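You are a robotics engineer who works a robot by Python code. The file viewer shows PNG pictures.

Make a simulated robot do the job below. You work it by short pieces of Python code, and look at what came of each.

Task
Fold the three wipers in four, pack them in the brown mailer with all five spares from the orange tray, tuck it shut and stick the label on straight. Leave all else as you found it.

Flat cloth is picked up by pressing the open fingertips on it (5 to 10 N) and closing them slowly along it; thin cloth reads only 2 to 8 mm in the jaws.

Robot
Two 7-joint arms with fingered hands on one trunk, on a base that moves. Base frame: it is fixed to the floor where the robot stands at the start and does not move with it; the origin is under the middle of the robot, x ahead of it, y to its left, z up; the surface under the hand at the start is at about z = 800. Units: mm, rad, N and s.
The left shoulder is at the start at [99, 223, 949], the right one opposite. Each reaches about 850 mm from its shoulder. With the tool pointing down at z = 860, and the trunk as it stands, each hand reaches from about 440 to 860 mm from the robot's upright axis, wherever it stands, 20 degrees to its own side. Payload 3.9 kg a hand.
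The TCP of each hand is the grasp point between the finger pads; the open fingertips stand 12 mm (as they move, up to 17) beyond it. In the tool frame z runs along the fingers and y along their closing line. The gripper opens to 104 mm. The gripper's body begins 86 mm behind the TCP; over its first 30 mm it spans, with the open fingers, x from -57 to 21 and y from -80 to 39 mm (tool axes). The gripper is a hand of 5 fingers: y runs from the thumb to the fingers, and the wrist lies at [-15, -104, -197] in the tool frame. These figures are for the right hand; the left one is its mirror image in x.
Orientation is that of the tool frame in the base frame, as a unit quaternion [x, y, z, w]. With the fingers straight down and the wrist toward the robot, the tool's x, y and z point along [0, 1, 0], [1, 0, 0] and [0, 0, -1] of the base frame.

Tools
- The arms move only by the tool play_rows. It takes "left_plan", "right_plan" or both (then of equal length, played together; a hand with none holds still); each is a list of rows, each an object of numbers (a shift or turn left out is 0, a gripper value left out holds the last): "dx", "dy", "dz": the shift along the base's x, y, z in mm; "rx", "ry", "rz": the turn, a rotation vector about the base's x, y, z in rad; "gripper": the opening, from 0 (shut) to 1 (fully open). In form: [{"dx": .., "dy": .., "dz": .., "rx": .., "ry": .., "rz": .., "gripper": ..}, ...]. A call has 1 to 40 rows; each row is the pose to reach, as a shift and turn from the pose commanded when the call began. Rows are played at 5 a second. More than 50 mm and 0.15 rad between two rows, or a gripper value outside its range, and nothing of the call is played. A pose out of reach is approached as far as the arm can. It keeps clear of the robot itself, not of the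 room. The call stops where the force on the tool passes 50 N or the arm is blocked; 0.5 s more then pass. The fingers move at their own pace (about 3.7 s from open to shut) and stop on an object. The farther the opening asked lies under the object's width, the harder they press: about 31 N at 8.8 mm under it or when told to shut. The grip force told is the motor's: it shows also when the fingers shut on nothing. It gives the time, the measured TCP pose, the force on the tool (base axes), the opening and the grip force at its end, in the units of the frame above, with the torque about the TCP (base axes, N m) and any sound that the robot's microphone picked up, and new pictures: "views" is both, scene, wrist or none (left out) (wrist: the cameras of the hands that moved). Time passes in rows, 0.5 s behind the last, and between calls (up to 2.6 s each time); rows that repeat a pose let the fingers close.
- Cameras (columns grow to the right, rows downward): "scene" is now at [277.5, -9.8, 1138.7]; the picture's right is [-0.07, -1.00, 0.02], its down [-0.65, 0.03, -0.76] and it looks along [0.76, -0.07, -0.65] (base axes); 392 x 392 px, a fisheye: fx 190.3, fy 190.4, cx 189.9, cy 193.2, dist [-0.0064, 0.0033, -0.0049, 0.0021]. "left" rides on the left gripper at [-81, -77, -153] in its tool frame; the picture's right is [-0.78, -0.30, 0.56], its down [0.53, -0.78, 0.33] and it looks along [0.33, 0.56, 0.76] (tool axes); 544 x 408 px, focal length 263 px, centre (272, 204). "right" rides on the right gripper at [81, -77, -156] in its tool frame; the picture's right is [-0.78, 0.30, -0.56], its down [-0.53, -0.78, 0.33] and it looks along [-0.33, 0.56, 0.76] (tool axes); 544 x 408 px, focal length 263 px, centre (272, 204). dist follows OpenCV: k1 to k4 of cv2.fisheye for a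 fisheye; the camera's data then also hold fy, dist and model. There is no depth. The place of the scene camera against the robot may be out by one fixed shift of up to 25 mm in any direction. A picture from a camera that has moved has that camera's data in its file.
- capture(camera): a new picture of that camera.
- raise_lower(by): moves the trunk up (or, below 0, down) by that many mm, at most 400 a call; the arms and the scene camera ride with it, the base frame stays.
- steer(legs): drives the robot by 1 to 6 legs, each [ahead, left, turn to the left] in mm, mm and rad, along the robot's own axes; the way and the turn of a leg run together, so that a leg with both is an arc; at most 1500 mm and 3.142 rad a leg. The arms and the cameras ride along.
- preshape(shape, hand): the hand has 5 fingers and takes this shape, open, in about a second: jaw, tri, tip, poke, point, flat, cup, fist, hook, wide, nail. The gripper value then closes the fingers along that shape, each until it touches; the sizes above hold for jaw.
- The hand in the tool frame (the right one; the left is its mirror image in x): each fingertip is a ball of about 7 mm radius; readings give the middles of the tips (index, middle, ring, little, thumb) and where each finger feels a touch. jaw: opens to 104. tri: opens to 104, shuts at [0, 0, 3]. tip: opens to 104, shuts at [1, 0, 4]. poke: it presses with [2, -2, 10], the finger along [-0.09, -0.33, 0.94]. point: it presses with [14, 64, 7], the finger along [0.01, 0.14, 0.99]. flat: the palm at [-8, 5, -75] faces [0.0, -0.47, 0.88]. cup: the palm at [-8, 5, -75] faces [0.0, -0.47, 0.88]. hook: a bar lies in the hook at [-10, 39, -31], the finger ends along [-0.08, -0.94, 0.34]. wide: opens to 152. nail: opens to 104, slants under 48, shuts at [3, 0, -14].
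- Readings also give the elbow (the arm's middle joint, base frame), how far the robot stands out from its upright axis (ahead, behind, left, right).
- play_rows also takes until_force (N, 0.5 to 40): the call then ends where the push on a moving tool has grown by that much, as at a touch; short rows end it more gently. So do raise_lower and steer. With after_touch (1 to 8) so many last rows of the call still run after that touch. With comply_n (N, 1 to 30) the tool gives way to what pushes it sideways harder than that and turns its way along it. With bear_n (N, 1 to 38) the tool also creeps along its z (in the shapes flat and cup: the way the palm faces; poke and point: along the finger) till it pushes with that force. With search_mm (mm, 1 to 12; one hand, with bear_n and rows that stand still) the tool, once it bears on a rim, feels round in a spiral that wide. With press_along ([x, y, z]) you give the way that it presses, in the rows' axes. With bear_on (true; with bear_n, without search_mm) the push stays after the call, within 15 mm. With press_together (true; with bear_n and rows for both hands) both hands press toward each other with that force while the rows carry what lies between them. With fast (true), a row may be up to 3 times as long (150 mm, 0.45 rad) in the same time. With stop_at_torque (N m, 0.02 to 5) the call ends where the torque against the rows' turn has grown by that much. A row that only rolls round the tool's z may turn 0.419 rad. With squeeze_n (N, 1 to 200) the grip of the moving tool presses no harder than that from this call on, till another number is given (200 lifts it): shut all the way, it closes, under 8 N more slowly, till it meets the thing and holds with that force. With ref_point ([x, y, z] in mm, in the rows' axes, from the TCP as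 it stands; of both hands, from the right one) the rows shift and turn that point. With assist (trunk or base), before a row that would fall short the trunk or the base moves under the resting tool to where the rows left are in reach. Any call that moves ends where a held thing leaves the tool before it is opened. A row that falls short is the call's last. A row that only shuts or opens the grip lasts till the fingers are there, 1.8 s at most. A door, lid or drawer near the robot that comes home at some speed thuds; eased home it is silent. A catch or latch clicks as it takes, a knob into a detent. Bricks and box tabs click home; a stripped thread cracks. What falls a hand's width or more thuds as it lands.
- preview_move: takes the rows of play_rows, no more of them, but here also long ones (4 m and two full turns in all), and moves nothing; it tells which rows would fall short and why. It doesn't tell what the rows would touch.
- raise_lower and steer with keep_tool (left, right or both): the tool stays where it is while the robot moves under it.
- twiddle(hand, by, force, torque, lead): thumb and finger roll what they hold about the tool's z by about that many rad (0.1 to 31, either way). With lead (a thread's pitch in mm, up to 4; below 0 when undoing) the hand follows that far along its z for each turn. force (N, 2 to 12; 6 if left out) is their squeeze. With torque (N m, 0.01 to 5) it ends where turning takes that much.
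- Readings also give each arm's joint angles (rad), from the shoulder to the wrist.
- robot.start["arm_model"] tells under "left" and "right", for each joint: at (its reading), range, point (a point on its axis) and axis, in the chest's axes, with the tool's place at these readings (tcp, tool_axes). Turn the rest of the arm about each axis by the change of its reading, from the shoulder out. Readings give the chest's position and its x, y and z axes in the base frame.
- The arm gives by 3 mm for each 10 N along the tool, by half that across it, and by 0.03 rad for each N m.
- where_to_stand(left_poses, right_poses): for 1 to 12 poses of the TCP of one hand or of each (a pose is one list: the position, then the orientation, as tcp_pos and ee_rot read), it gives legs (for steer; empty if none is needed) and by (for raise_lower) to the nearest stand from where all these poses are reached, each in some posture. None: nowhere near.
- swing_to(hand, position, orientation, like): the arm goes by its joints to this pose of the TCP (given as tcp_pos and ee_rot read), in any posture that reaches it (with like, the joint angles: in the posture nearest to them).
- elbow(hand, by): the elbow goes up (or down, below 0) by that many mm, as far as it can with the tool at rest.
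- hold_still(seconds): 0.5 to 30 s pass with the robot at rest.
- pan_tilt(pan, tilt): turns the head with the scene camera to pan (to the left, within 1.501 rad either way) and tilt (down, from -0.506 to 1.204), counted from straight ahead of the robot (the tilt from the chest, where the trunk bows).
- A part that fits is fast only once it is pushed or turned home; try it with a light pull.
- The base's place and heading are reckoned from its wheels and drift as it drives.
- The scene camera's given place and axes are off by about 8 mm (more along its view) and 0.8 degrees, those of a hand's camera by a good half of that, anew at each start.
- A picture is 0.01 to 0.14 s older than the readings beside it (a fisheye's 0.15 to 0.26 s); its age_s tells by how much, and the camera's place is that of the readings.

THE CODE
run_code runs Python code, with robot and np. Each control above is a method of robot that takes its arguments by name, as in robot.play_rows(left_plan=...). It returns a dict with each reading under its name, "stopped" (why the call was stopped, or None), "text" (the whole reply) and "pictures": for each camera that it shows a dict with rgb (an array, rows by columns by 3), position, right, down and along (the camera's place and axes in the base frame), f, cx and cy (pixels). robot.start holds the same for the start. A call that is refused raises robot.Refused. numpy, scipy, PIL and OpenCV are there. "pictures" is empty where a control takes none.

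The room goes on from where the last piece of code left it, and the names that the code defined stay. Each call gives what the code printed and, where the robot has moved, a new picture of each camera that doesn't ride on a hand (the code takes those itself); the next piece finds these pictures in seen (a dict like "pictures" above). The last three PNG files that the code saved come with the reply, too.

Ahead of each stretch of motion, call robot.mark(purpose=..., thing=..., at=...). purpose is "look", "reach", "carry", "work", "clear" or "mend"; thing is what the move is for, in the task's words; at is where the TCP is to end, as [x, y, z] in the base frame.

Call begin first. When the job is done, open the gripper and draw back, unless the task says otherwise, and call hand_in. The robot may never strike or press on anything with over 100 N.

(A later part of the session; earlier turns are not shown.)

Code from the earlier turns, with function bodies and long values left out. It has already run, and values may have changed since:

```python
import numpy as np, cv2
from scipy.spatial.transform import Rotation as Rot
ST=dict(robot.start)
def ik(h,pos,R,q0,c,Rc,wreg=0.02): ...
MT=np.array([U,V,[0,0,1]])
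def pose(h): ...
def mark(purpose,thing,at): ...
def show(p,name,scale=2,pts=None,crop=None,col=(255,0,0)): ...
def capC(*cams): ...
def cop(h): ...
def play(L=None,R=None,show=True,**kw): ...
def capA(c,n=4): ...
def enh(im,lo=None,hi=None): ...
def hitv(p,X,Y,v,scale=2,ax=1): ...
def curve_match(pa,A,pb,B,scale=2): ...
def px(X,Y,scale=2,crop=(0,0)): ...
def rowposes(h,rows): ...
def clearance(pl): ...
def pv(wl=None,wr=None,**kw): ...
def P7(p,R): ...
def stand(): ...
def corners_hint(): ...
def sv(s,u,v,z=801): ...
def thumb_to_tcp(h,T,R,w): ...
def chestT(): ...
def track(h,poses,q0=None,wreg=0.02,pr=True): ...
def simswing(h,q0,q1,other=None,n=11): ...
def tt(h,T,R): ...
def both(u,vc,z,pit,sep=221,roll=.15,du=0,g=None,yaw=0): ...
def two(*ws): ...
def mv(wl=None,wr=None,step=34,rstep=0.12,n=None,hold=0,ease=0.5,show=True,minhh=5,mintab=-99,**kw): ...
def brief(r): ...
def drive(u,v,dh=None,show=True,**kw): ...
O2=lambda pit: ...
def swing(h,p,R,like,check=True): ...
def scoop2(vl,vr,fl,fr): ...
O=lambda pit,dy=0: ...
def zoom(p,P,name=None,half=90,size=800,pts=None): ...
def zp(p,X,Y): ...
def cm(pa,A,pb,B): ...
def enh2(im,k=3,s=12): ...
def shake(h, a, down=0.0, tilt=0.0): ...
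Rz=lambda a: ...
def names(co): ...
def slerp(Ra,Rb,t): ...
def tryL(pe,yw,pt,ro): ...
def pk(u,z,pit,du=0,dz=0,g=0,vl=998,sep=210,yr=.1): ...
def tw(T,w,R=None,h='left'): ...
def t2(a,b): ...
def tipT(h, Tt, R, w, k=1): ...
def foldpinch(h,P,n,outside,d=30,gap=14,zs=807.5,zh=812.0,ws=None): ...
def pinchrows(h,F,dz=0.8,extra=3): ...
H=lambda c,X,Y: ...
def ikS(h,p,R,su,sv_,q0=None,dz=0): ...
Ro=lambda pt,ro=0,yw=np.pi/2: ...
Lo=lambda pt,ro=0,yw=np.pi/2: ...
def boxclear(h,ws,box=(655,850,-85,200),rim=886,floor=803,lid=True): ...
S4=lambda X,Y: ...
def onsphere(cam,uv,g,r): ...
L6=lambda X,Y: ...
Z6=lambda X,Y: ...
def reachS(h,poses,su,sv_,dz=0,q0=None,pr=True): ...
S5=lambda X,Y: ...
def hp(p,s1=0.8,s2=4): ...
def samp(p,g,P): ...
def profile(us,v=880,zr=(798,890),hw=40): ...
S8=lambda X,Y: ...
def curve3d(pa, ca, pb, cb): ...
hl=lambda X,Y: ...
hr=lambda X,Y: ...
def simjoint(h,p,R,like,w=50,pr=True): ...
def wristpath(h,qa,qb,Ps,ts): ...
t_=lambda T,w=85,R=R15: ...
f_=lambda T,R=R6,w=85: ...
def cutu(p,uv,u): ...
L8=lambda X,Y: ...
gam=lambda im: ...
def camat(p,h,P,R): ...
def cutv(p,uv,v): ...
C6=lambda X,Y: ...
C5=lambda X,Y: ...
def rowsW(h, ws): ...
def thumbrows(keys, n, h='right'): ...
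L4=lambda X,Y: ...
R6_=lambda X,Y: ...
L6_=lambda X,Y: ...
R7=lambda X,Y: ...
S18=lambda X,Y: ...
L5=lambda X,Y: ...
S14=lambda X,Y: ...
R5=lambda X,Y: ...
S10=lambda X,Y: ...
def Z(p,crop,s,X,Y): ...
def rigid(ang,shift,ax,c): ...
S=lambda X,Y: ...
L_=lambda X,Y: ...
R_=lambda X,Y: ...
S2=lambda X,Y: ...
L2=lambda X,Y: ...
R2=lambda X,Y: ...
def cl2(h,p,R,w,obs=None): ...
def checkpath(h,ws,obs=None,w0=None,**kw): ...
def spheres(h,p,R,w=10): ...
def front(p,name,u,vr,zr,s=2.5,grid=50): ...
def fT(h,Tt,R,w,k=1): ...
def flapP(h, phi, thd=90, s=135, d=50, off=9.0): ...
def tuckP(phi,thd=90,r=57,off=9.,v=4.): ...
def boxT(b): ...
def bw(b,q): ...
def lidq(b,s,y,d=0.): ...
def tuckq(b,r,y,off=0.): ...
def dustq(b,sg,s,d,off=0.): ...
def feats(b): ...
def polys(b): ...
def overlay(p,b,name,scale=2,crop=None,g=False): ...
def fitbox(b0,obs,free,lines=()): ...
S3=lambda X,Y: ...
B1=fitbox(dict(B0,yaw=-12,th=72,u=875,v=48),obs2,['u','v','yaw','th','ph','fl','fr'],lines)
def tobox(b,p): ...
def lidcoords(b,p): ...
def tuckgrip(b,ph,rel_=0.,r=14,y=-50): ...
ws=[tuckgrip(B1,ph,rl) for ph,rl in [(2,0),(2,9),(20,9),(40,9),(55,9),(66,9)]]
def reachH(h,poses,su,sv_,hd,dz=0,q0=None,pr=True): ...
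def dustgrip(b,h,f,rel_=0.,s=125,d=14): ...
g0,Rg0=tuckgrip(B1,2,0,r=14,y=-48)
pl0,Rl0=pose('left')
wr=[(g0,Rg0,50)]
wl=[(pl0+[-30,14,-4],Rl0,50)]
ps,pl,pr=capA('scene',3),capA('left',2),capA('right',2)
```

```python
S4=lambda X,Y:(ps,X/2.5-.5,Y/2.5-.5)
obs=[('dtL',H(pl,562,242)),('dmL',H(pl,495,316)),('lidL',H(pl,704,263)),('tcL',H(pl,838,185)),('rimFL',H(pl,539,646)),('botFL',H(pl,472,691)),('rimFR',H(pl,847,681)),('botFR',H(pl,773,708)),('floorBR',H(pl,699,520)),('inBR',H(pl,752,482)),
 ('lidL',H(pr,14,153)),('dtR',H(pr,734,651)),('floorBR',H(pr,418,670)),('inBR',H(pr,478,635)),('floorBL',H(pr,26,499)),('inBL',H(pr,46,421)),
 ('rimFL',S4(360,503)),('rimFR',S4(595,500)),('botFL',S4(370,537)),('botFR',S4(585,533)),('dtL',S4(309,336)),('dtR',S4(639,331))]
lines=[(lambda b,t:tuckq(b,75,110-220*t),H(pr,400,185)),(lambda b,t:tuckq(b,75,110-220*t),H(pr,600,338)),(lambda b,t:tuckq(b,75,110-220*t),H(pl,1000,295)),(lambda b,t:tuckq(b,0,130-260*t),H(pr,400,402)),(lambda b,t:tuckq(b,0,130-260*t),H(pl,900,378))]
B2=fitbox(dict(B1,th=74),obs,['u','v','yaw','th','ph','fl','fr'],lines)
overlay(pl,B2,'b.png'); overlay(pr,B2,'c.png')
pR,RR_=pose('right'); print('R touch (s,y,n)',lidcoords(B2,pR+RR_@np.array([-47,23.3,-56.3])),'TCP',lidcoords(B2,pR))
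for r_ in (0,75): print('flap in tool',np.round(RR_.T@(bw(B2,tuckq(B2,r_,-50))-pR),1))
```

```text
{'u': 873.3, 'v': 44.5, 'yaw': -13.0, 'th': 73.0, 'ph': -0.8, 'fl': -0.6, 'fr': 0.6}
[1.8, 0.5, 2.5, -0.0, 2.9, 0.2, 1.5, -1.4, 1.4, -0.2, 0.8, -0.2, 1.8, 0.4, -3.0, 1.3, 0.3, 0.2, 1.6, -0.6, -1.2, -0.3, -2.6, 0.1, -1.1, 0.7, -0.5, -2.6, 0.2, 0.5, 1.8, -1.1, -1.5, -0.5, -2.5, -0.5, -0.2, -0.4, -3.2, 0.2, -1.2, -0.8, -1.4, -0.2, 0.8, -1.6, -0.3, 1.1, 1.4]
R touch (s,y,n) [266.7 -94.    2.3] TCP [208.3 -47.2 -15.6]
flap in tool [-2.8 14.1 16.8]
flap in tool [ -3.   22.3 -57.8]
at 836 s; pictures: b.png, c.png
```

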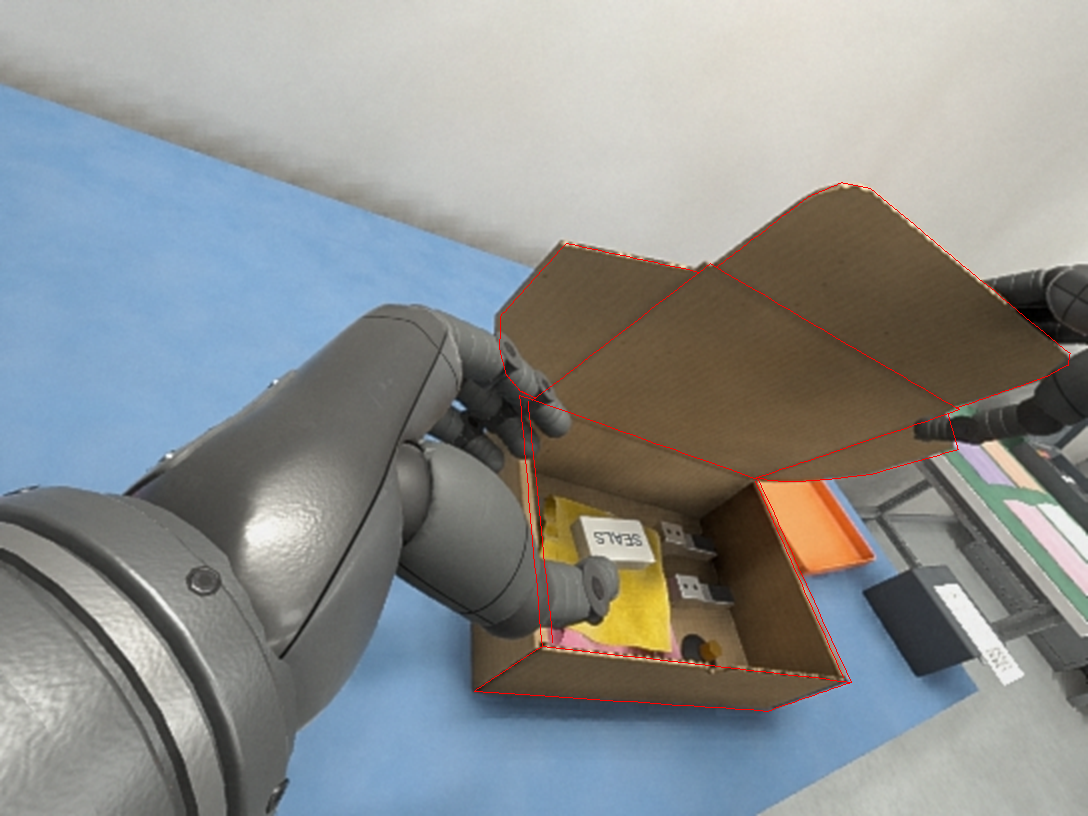

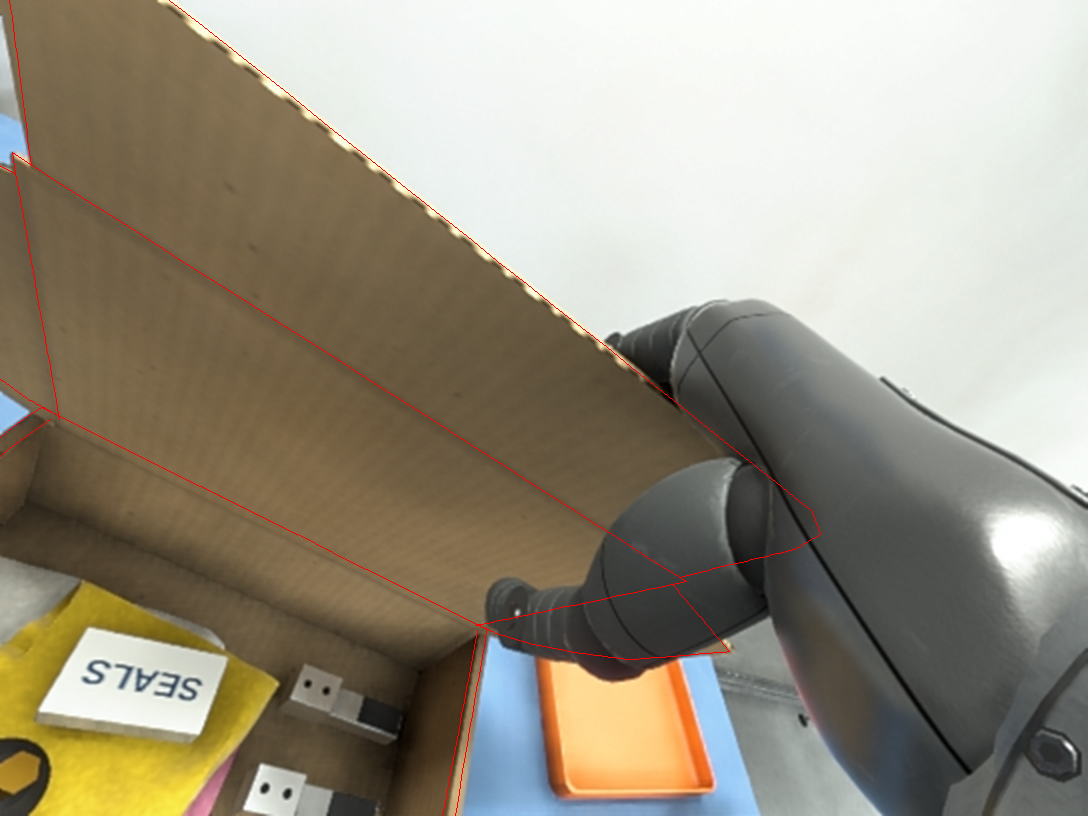

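```python
HZ,LL=887.5,195.5
def dustq(b,sg,s,d,off=0.):
    t=np.radians(b['th']); f=np.radians(b['fl'] if sg>0 else b['fr']); inn=np.array([-np.sin(t),0,-np.cos(t)]); ov=np.array([0,sg,0.])
    return lidq(b,s+2.5,sg*136.3)+d*(np.cos(f)*ov+np.sin(f)*inn)+off*(-np.cos(f)*inn+np.sin(f)*ov)
B2=fitbox(B2,obs,['u','v','yaw','th'],lines); B2.update(ph=0,fl=0,fr=0)
B3=dict(B2,th=78.5)
g1,Rg1=tuckgrip(B3,0,3,r=14,y=-47); p0,R0=pose('right'); print(g1,p0)
ws=[(p0+(g1-p0)*t,slerp(R0,Rg1,t),g) for t,g in [(.15,44),(.3,38),(.45,32),(.6,26),(.75,20),(.88,14),(1,8),(1,0),(1,0),(1,0)]]
mark('reach','tuck flap of the mailer',g1)
r=play(None,rowsW('right',ws),squeeze_n=22); print(np.round(ST['right_ft_torque'],2))
pl,pr=capC('left','right'); overlay(pl,B3,'b.png'); overlay(pr,B3,'c.png')
```

```text
{'u': 873.4, 'v': 44.4, 'yaw': -13.0, 'th': 73.1, 'ph': -0.8, 'fl': -0.6, 'fr': 0.6}
[1.8, 0.6, 2.5, 0.2, 3.0, 0.2, 1.5, -1.6, 1.4, -0.2, 0.8, -0.2, 1.8, 0.3, -3.0, 1.3, 0.3, 0.1, 1.5, -0.6, -1.4, -0.3, -2.5, 0.2, -1.1, 0.6, -0.4, -2.7, 0.2, 0.4, 1.9, -1.2, -1.4, -0.5, -2.5, -0.5, -0.2, -0.4, -3.2, 0.2, -1.3, -0.8, -1.4, -0.1, 1.0, -1.4, -0.2, 1.0, 1.4]
[ 821.23    8.26 1096.18] [ 788.57   15.57 1084.6 ]
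t=839.0 stopped=None
 L uvz[ 735.31  291.43 1011.9 ] z^[0.01, -0.93, -0.36] y^[1.0, 0.01, -0.0] F[-0.31  0.66 -0.6 ] w=50.7 g=0.0 q=[1.0, 1.4, -1.4, 2.2, -0.1, -0.1, 2.8]
 R uvz[ 821.5     8.46 1097.6 ] z^[0.25, -0.05, -0.97] y^[0.94, -0.21, 0.26] F[ 0.55 -0.92  2.1 ] w=11.6 g=22.4 q=[1.8, 0.4, -1.6, 1.7, 0.9, -1.3, 1.3]
  > left_mean force: [-0.06, 0.67, -0.45]
  > right_mean force: [0.68, -1.0, 0.73]
  > right_touch: [[6.5, 6.7, 2.7], [-11.0, 7.3, 2.9], [-27.9, 6.9, 0.2], -, [2.8, 4.0, -0.7]]
[ 0.02 -0.08  0.08]
at 839 s; pictures: scene, b.png, c.png
```

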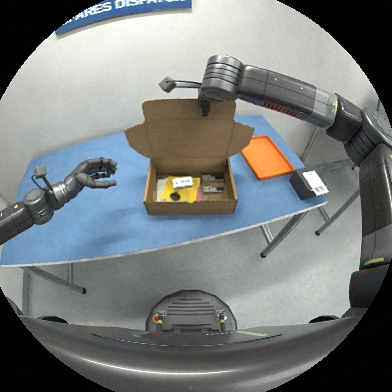

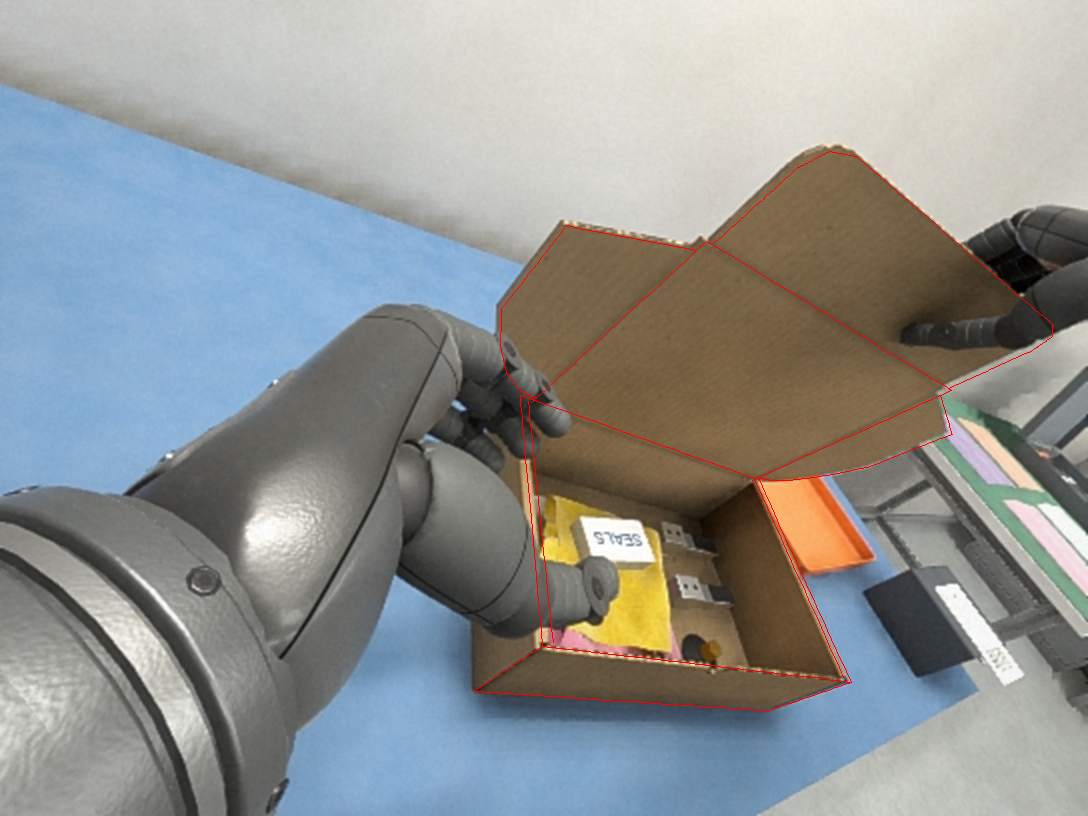

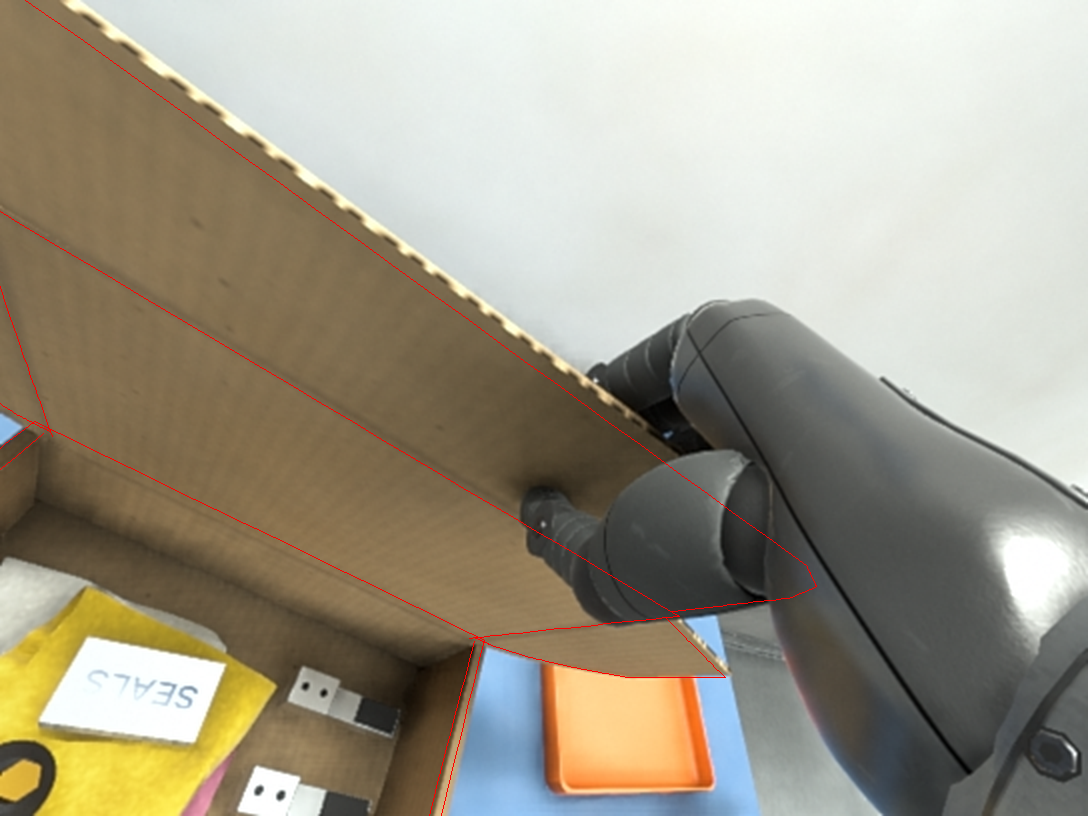

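```python
B3=dict(B2,th=80.); CRP=bw(B3,tuckq(B3,0,-47)); CRA=-boxT(B3)[0][:,1]; pG,RGr=pose('right'); print('crease in tool',np.round(RGr.T@(CRP-pG),1))
def about(p,R,c,ax,deg):
    Q=Rot.from_rotvec(np.array(ax)*np.radians(deg)).as_matrix(); return c+Q@(p-c),Q@R
wsall=[(*about(pG,RGr,CRP,CRA,a),None) for a in np.arange(6,85,6)]
print(np.round(wsall[-1][0]),np.round(wsall[-1][1][:,2],2))
rows=rowsW('right',wsall); t=robot.preview_move(right_plan=rows)['text']; print([l for l in t.split('\n') if 'fingertips at' not in l], clearance(dict(right_plan=rows)))
mark('work','tuck flap of the mailer',wsall[-1][0])
r=play(None,rows[:5],until_force=8); print(np.round(MT@np.array(ST['right_ft_torque']),2))
pl,pr=capC('left','right'); overlay(pl,dict(B3,ph=25),'b.png'); overlay(pr,dict(B3,ph=25),'c.png')
```

```text
crease in tool [-0.4  3.7 19.2]
[ 812.   11. 1073.] [ 0.96 -0.22  0.15]
['every row is in reach'] hand-hand (125, 11, 16, 0)  table (np.float64(85.2), 13, 'right', 3)
t=840.6 stopped=None
 L uvz[ 734.35  291.68 1012.4 ] z^[0.01, -0.93, -0.36] y^[1.0, 0.01, 0.0] F[ 0.1   0.62 -0.4 ] w=50.7 g=0.1 q=[1.0, 1.4, -1.4, 2.2, -0.1, -0.1, 2.8]
 R uvz[ 811.77   10.46 1091.9 ] z^[0.68, -0.15, -0.72] y^[0.7, -0.16, 0.7] F[-2.49 -0.9   4.8 ] w=10.0 g=22.2 q=[1.7, 0.5, -1.8, 2.0, 0.2, -1.4, 1.7]
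  > right_touch: [[6.1, 6.2, 1.8], [-11.0, 7.0, 1.8], [-28.1, 8.1, -0.5], -, [1.5, 4.0, -0.1]]
[ 0.09  0.2  -0.03]
at 841 s; pictures: scene, b.png, c.png
```

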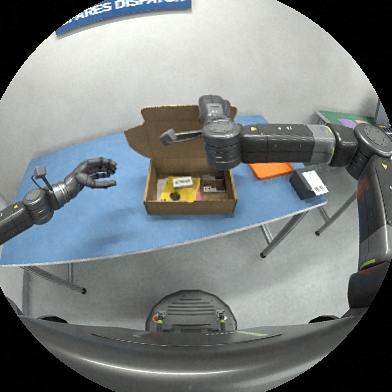

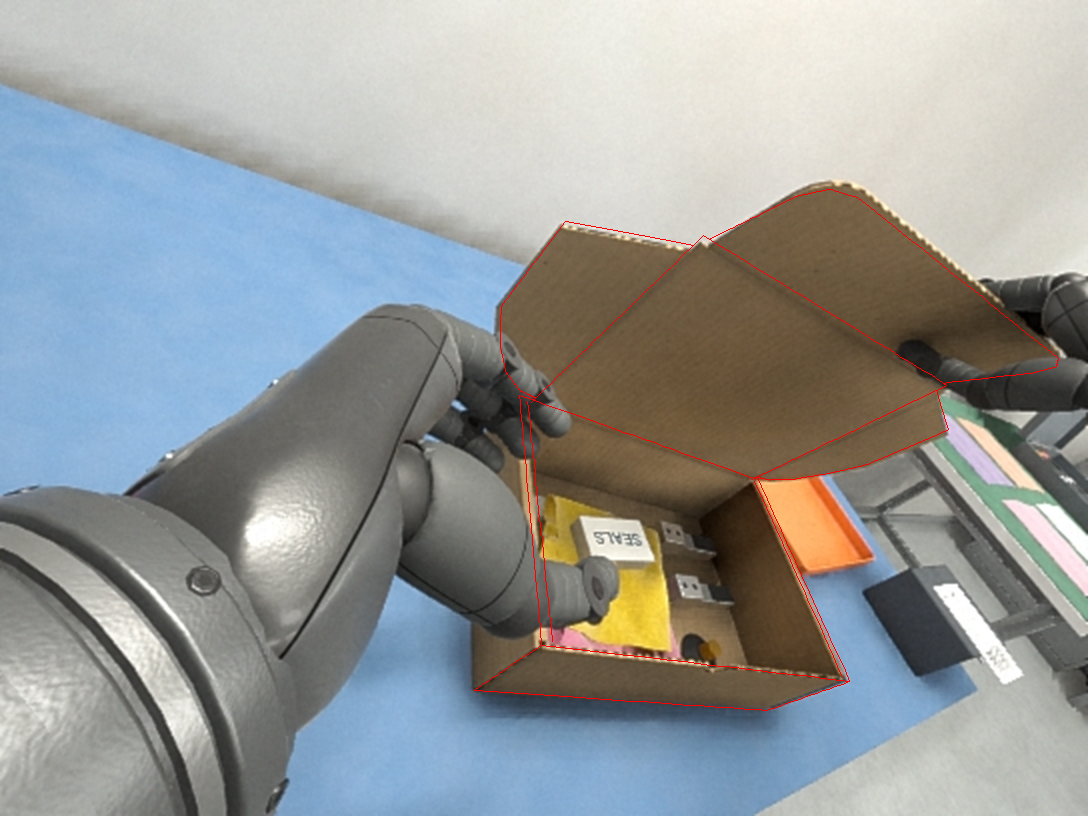

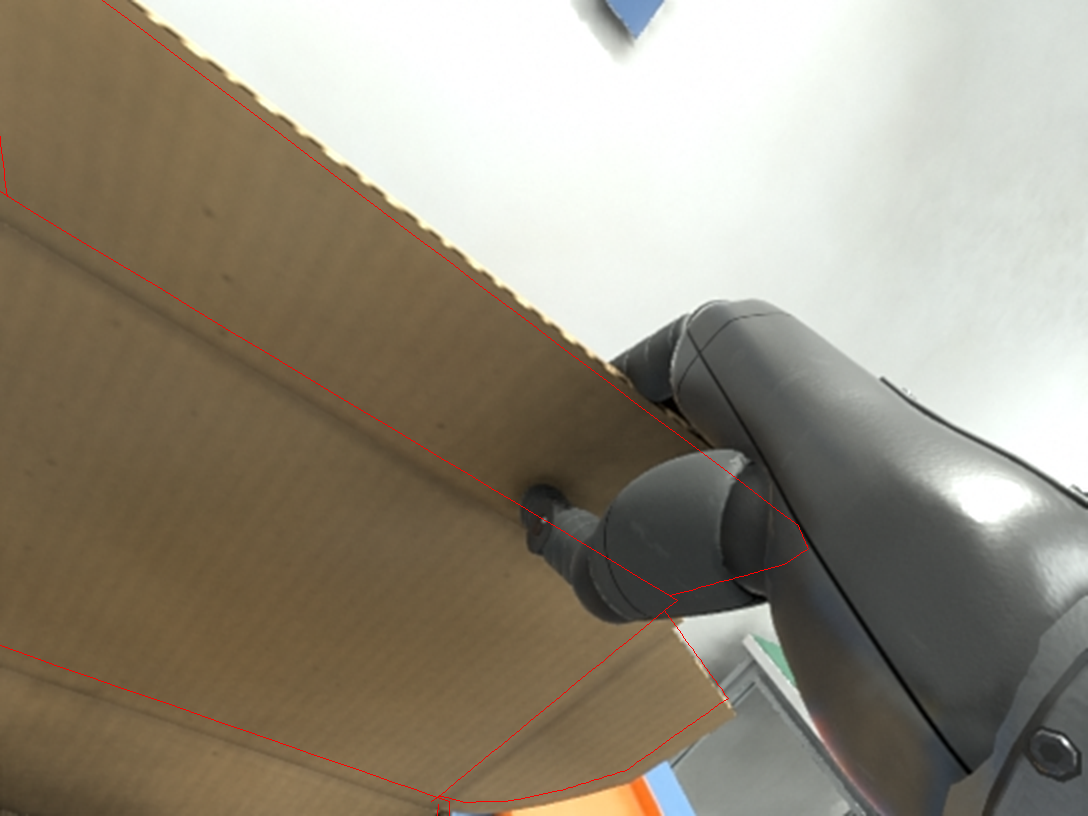

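```python
wsb=[(p+[0,0,.4],R,None) for p,R,_ in wsall[5:]]
r=play(None,rowsW('right',wsb),until_force=8); print(np.round(MT@np.array(ST['right_ft_torque']),2))
ps,pl,pr=capC('scene','left','right'); overlay(pl,dict(B3,ph=75),'b.png'); overlay(pr,dict(B3,ph=75),'c.png'); show(ps,'a.png',2.5)
```

```text
t=842.9 stopped=None
 L uvz[ 734.5   292.01 1012.3 ] z^[0.01, -0.93, -0.36] y^[1.0, 0.01, 0.0] F[-0.26  0.36 -0.5 ] w=50.7 g=0.0 q=[1.0, 1.4, -1.4, 2.2, -0.1, -0.1, 2.8]
 R uvz[ 812.18   11.03 1073.5 ] z^[0.96, -0.22, 0.16] y^[-0.16, 0.04, 0.99] F[-5.7   2.74  2.9 ] w=11.2 g=21.9 q=[1.3, 0.3, -2.0, 1.5, -1.1, -1.7, 2.1]
  > right_touch: [[4.1, 6.9, 1.2], [-11.1, 6.7, 2.3], [-27.3, 7.6, -0.4], -, [1.6, 4.8, -1.0]]
[ 0.21  0.33 -0.25]
at 843 s; pictures: scene, b.png, c.png, a.png
```

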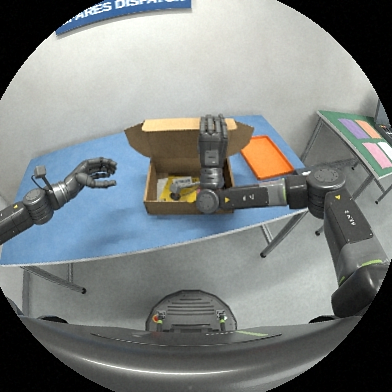

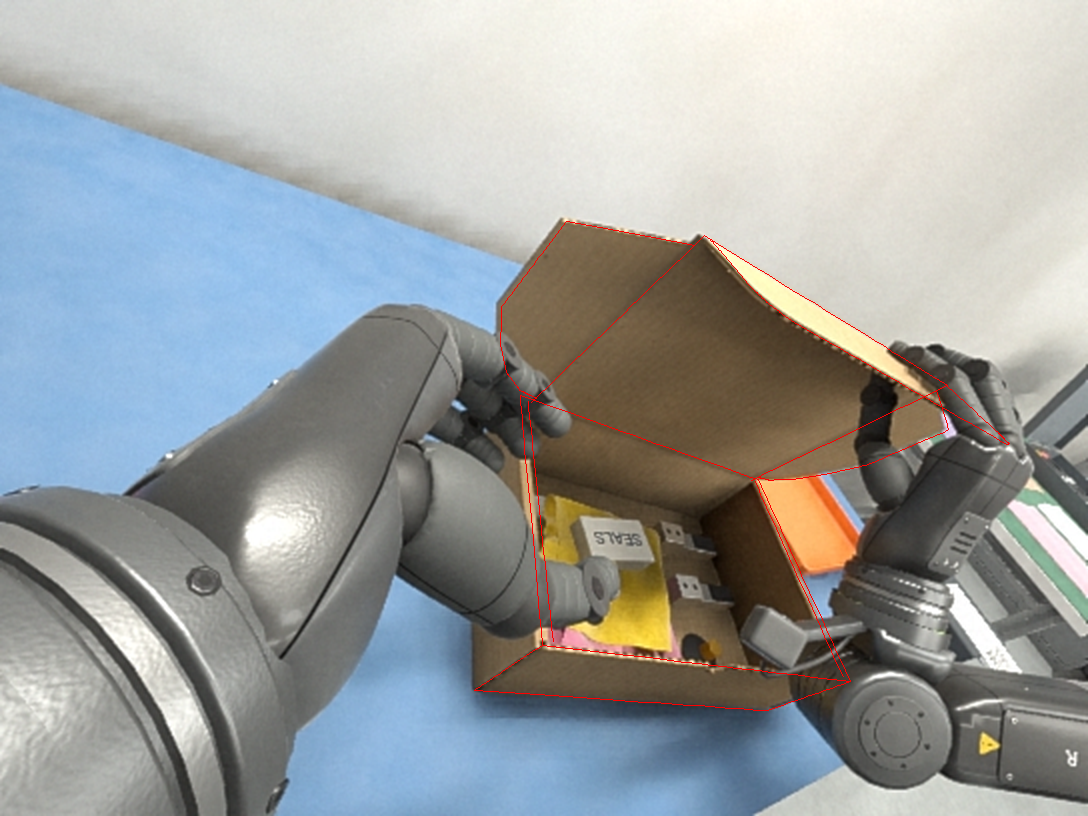

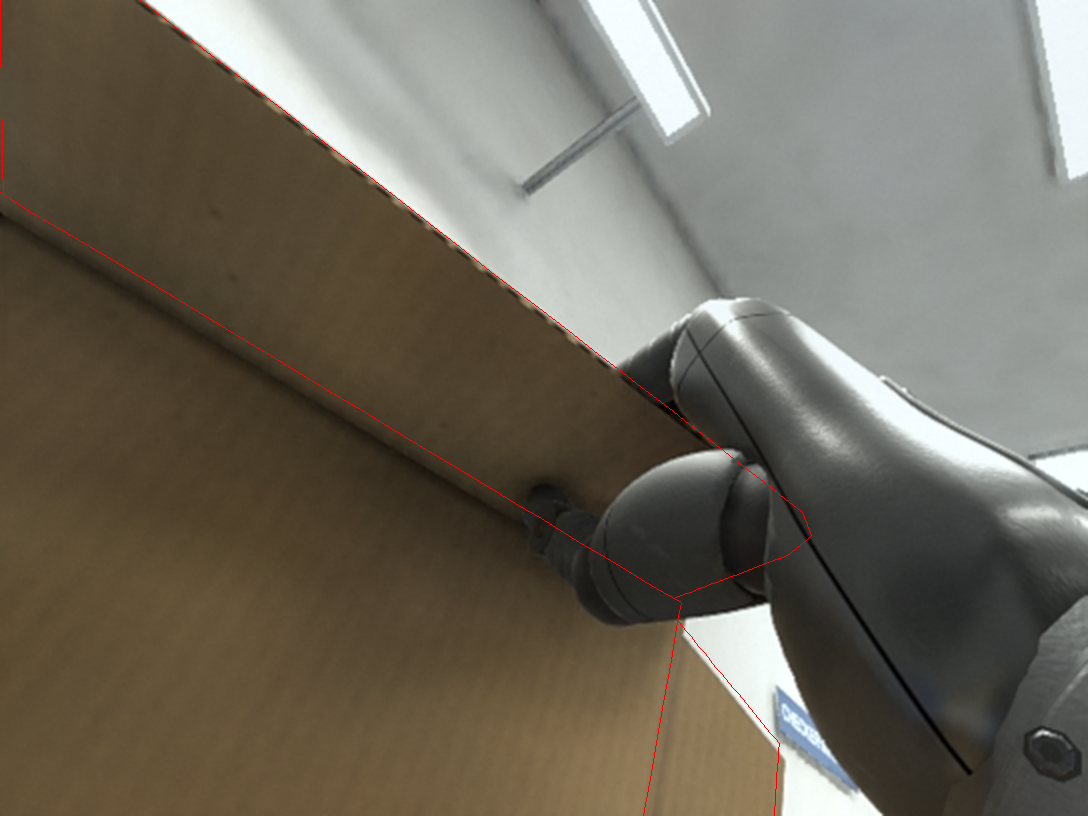

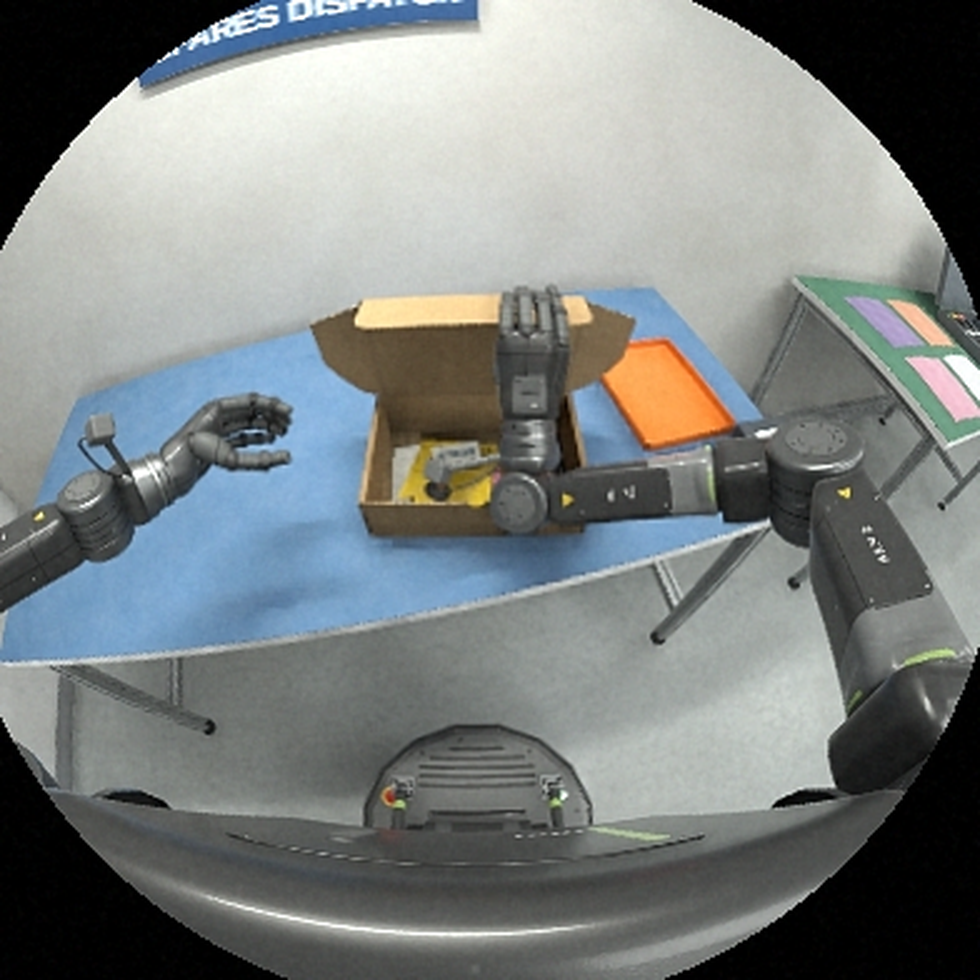

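```python
p0,R0=pose('right'); yawB=np.radians(B2['yaw']); fw=boxT(B2)[0][:,0]
ws=[(*about(p0,R0,CRP,CRA,-a),g) for a,g in [(5,0),(10,0),(15,16),(20,22),(24,28),(27,34),(29,40),(30,46),(30,50)]]
mark('clear','tuck flap of the mailer',ws[-1][0])
r=play(None,rowsW('right',ws),squeeze_n=200); print(np.round(MT@np.array(ST['right_ft_torque']),2))
ps,pl,pr=capC('scene','left','right'); overlay(pl,dict(B3,ph=50),'b.png'); overlay(pr,dict(B3,ph=50),'c.png')
```

```text
t=845.7 stopped=None
 L uvz[ 734.99  291.48 1012.  ] z^[0.01, -0.93, -0.36] y^[1.0, 0.01, 0.0] F[-0.15  0.28 -0.6 ] w=50.7 g=0.1 q=[1.0, 1.4, -1.4, 2.2, -0.1, -0.1, 2.8]
 R uvz[ 812.56   10.58 1081.7 ] z^[0.91, -0.21, -0.36] y^[0.35, -0.08, 0.93] F[-1.88  1.62 -0.6 ] w=50.8 g=0.2 q=[1.4, 0.5, -1.8, 1.9, -0.6, -1.5, 1.8]
  > right_touch: [-, -, -, [-46.2, 27.5, -52.0], -]
[-0.03 -0.16 -0.21]
at 846 s; pictures: scene, b.png, c.png
```

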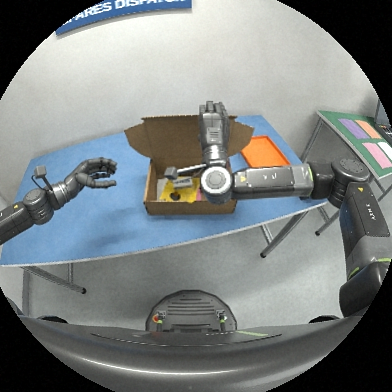

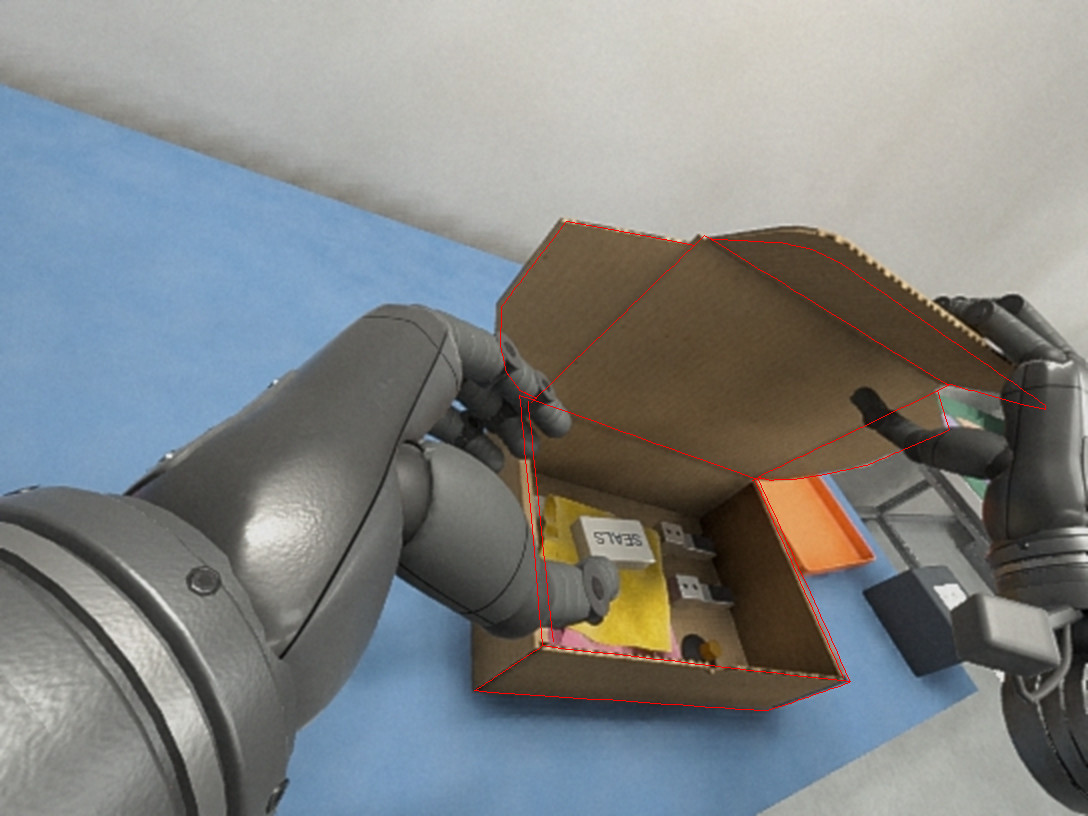

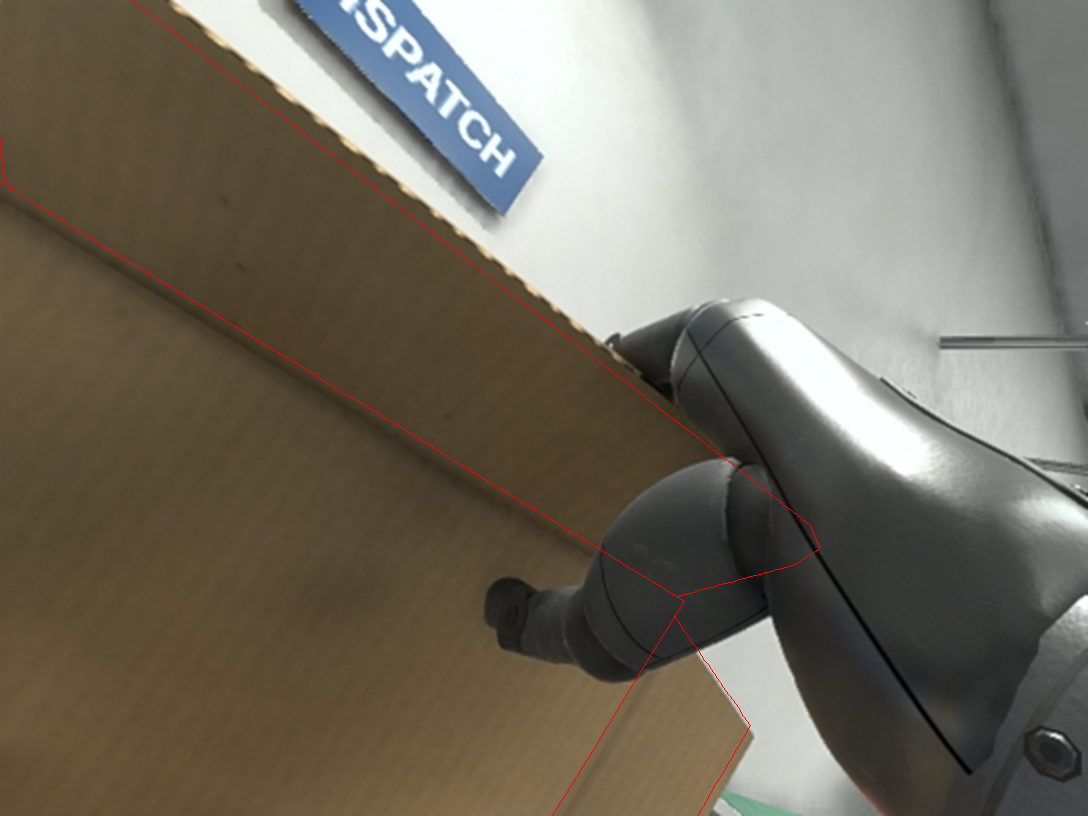

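```python
B4=dict(B2,th=83.); g2,Rg2=tuckgrip(B4,40,0,r=60,y=-30); p0,R0=pose('right'); print(g2)
mark('reach','tuck flap of the mailer',g2)
mv(None,[(p0+(g2-p0)*.45+[2,0,5],slerp(R0,Rg2,.55),50),(g2,Rg2,44)],step=12,rstep=.09); print(np.round(MT@np.array(ST['right_ft_torque']),2))
ps,pl,pr=capC('scene','left','right'); overlay(pl,dict(B4,ph=40),'b.png'); overlay(pr,dict(B4,ph=40),'c.png')
```

```text
[ 798.16   31.05 1124.85]
5 rows hand-hand (138, 0, 16, 0)  table (np.float64(220.2), 0, 'right', 3)
t=847.1 stopped=None
 L uvz[ 735.19  291.51 1011.9 ] z^[0.01, -0.93, -0.36] y^[1.0, 0.01, -0.0] F[-0.13  0.18 -0.5 ] w=50.7 g=0.2 q=[1.0, 1.4, -1.4, 2.2, -0.1, -0.1, 2.8]
 R uvz[ 798.65   31.76 1124.3 ] z^[0.71, -0.16, -0.68] y^[0.66, -0.15, 0.73] F[-0.39  0.55 -0.6 ] w=42.2 g=0.0 q=[1.6, 0.5, -1.5, 2.0, 0.1, -1.5, 1.5]
[-0.03 -0.12 -0.07]
at 847 s; pictures: scene, b.png, c.png
```

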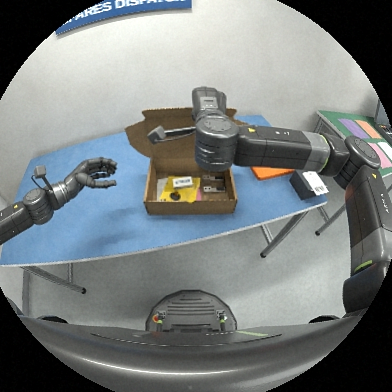

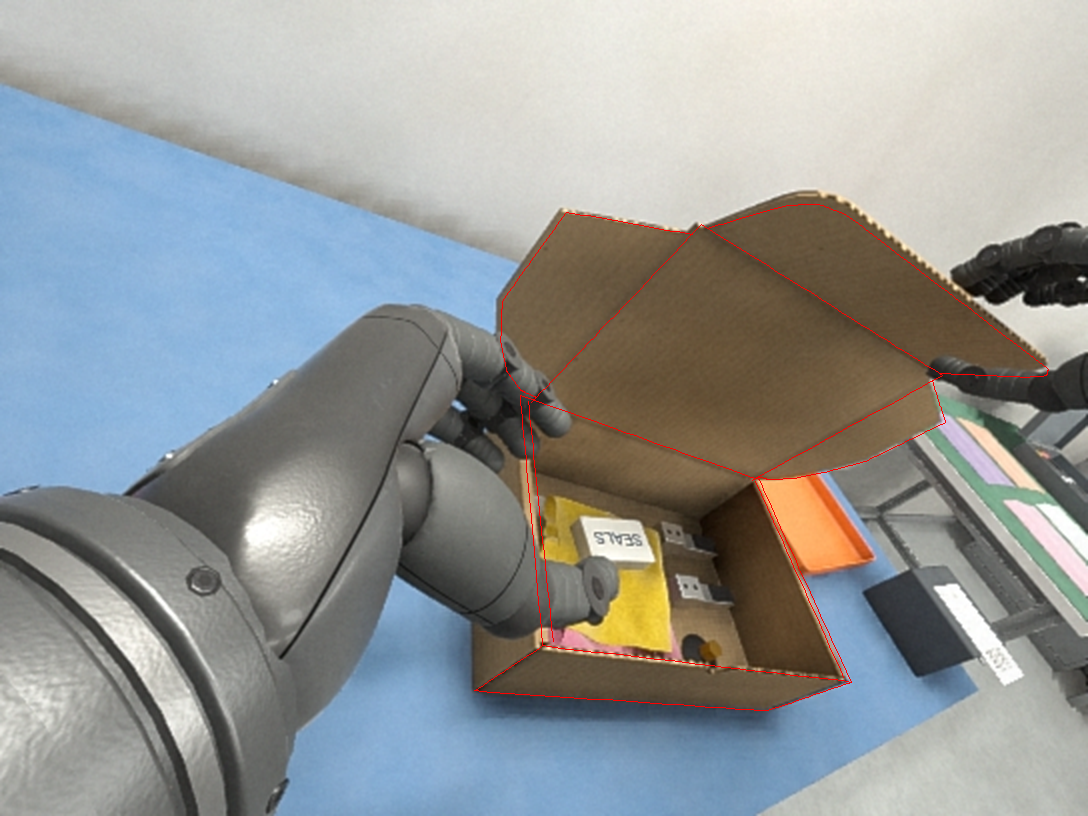

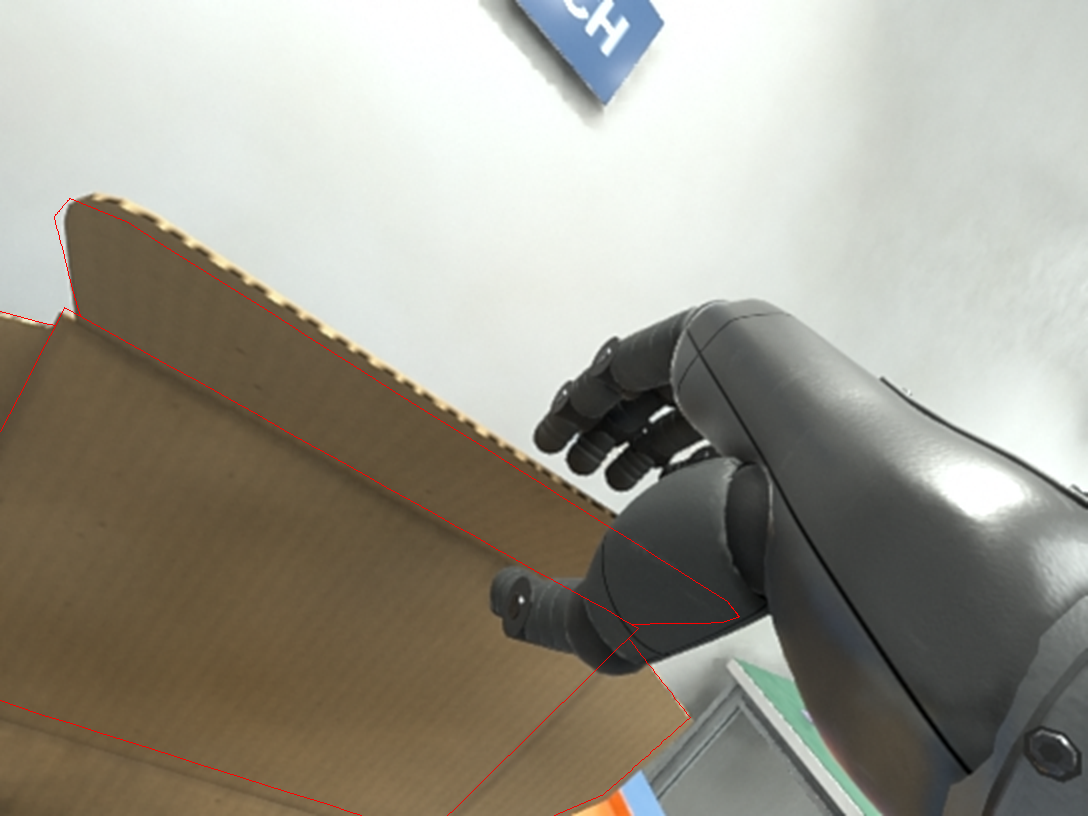

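```python
def tg(b,ph,rel_,r=58,y=-30,g=None):
    p,R=tuckgrip(b,ph,rel_,r,y); return p-4.5*R[:,1],R,g
B4=dict(B2,th=83.3)
mark('reach','tuck flap of the mailer',tg(B4,36,4)[0])
r=play(None,rowsW('right',[tg(B4,35,4,g=30),tg(B4,35,4,g=0),tg(B4,35,4,g=0)]),squeeze_n=20); print(np.round(MT@np.array(ST['right_ft_torque']),2))
B5=dict(B2,th=84.5)
phs=np.arange(42,116,6.6); ws=[tg(B5,f,4-29*(f-35)/80) for f in phs]
def boxobs_clear(h,b,p,R,w,parts=('walls',)):
    C_,r_=spheres(h,np.array(p,float),R,w); Q=tobox(b,C_); best={}
    for a,bb,c3,nm in [((-198,-195),(-147.5,147.5),(0,88),'front'),((-198,3),(140,147.5),(0,88),'left'),((-198,3),(-147.5,-140),(0,88),'right'),((-1,3),(-147.5,147.5),(0,88),'back')]:
        q=np.stack([np.clip(Q[:,0],*a),np.clip(Q[:,1],*bb),np.clip(Q[:,2],*c3)],1); d=np.linalg.norm(q-Q,axis=1)-r_; best[nm]=(round(float(d.min())),int(d.argmin()))
    best['table']=(round(float((C_[:,2]-r_-800.2)[C_[:,0]>560].min())),0)
    return sorted(best.items(),key=lambda kv:kv[1][0])[:2]
print(np.round(ws[-1][0]),boxobs_clear('right',B5,*ws[-1][:2],5))
rows=rowsW('right',ws); t=robot.preview_move(right_plan=rows)['text']; print([l for l in t.split('\n') if 'fingertips at' not in l])
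```

```text
t=849.5 stopped=None
 L uvz[ 735.45  291.14 1011.8 ] z^[0.01, -0.93, -0.36] y^[1.0, 0.01, -0.0] F[-0.08  0.49 -0.5 ] w=50.7 g=0.1 q=[1.0, 1.4, -1.4, 2.2, -0.1, -0.1, 2.8]
 R uvz[ 801.6   29.8 1124. ] z^[0.69, -0.16, -0.7] y^[0.68, -0.15, 0.71] F[ 0.17  0.23 -0.9 ] w=0.5 g=19.9 q=[1.6, 0.5, -1.5, 2.0, 0.1, -1.5, 1.5]
  > left_mean force: [-0.1, 0.21, -0.6]
  > right_mean force: [0.05, 0.32, -0.88]
  > right_touch: [[5.6, 1.0, 3.6], [-11.3, 1.5, 3.2], [-27.2, 0.9, 1.0], [-42.9, 1.1, -11.7], [0.0, -2.4, 3.1]]
[-0.2  -0.08  0.04]
[ 796.   31. 1048.] [('front', (17, 3)), ('right', (64, 3))]
['every row is in reach']
at 850 s; pictures: scene
```

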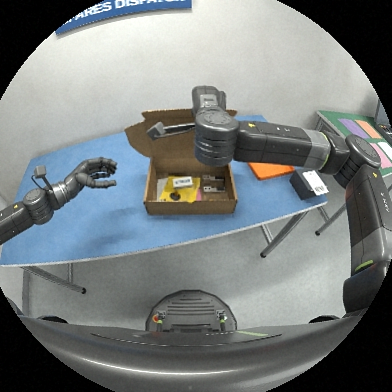

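```python
def tg(b,ph,rel_,r=58,y=-30,g=None):
    p,R=tuckgrip(b,ph,rel_,r,y); return p+0.7*R[:,1],R,g
phs=np.linspace(46,115,11); ws=[tg(B5,f,0-25*(f-40)/75) for f in phs]
print(boxobs_clear('right',B5,*ws[-1][:2],5))
mark('work','tuck flap of the mailer',ws[-1][0])
r=play(None,rowsW('right',ws),until_force=14); print(np.round(MT@np.array(ST['right_ft_torque']),2))
ps,pl,pr=capC('scene','left','right'); overlay(pl,dict(B5,ph=115),'b.png'); overlay(pr,dict(B5,ph=115),'c.png')
```

```text
[('front', (19, 3)), ('right', (65, 3))]
t=853.2 stopped=None
 L uvz[ 734.29  291.47 1012.4 ] z^[0.01, -0.93, -0.36] y^[1.0, 0.01, 0.0] F[-0.13  0.18 -0.5 ] w=50.7 g=0.0 q=[1.0, 1.4, -1.4, 2.2, -0.2, -0.1, 2.8]
 R uvz[ 793.16   31.29 1056.7 ] z^[0.97, -0.22, 0.11] y^[-0.11, 0.02, 0.99] F[-6.01  0.86  3.5 ] w=0.5 g=20.0 q=[1.2, 0.3, -1.9, 1.6, -1.2, -1.7, 2.0]
  > right_touch: [[7.1, 1.7, 5.5], [-10.9, 2.0, 4.8], [-27.1, 1.2, 2.2], -, [1.4, -1.7, 1.3]]
[ 0.08 -0.04 -0.38]
at 853 s; pictures: scene, b.png, c.png
```

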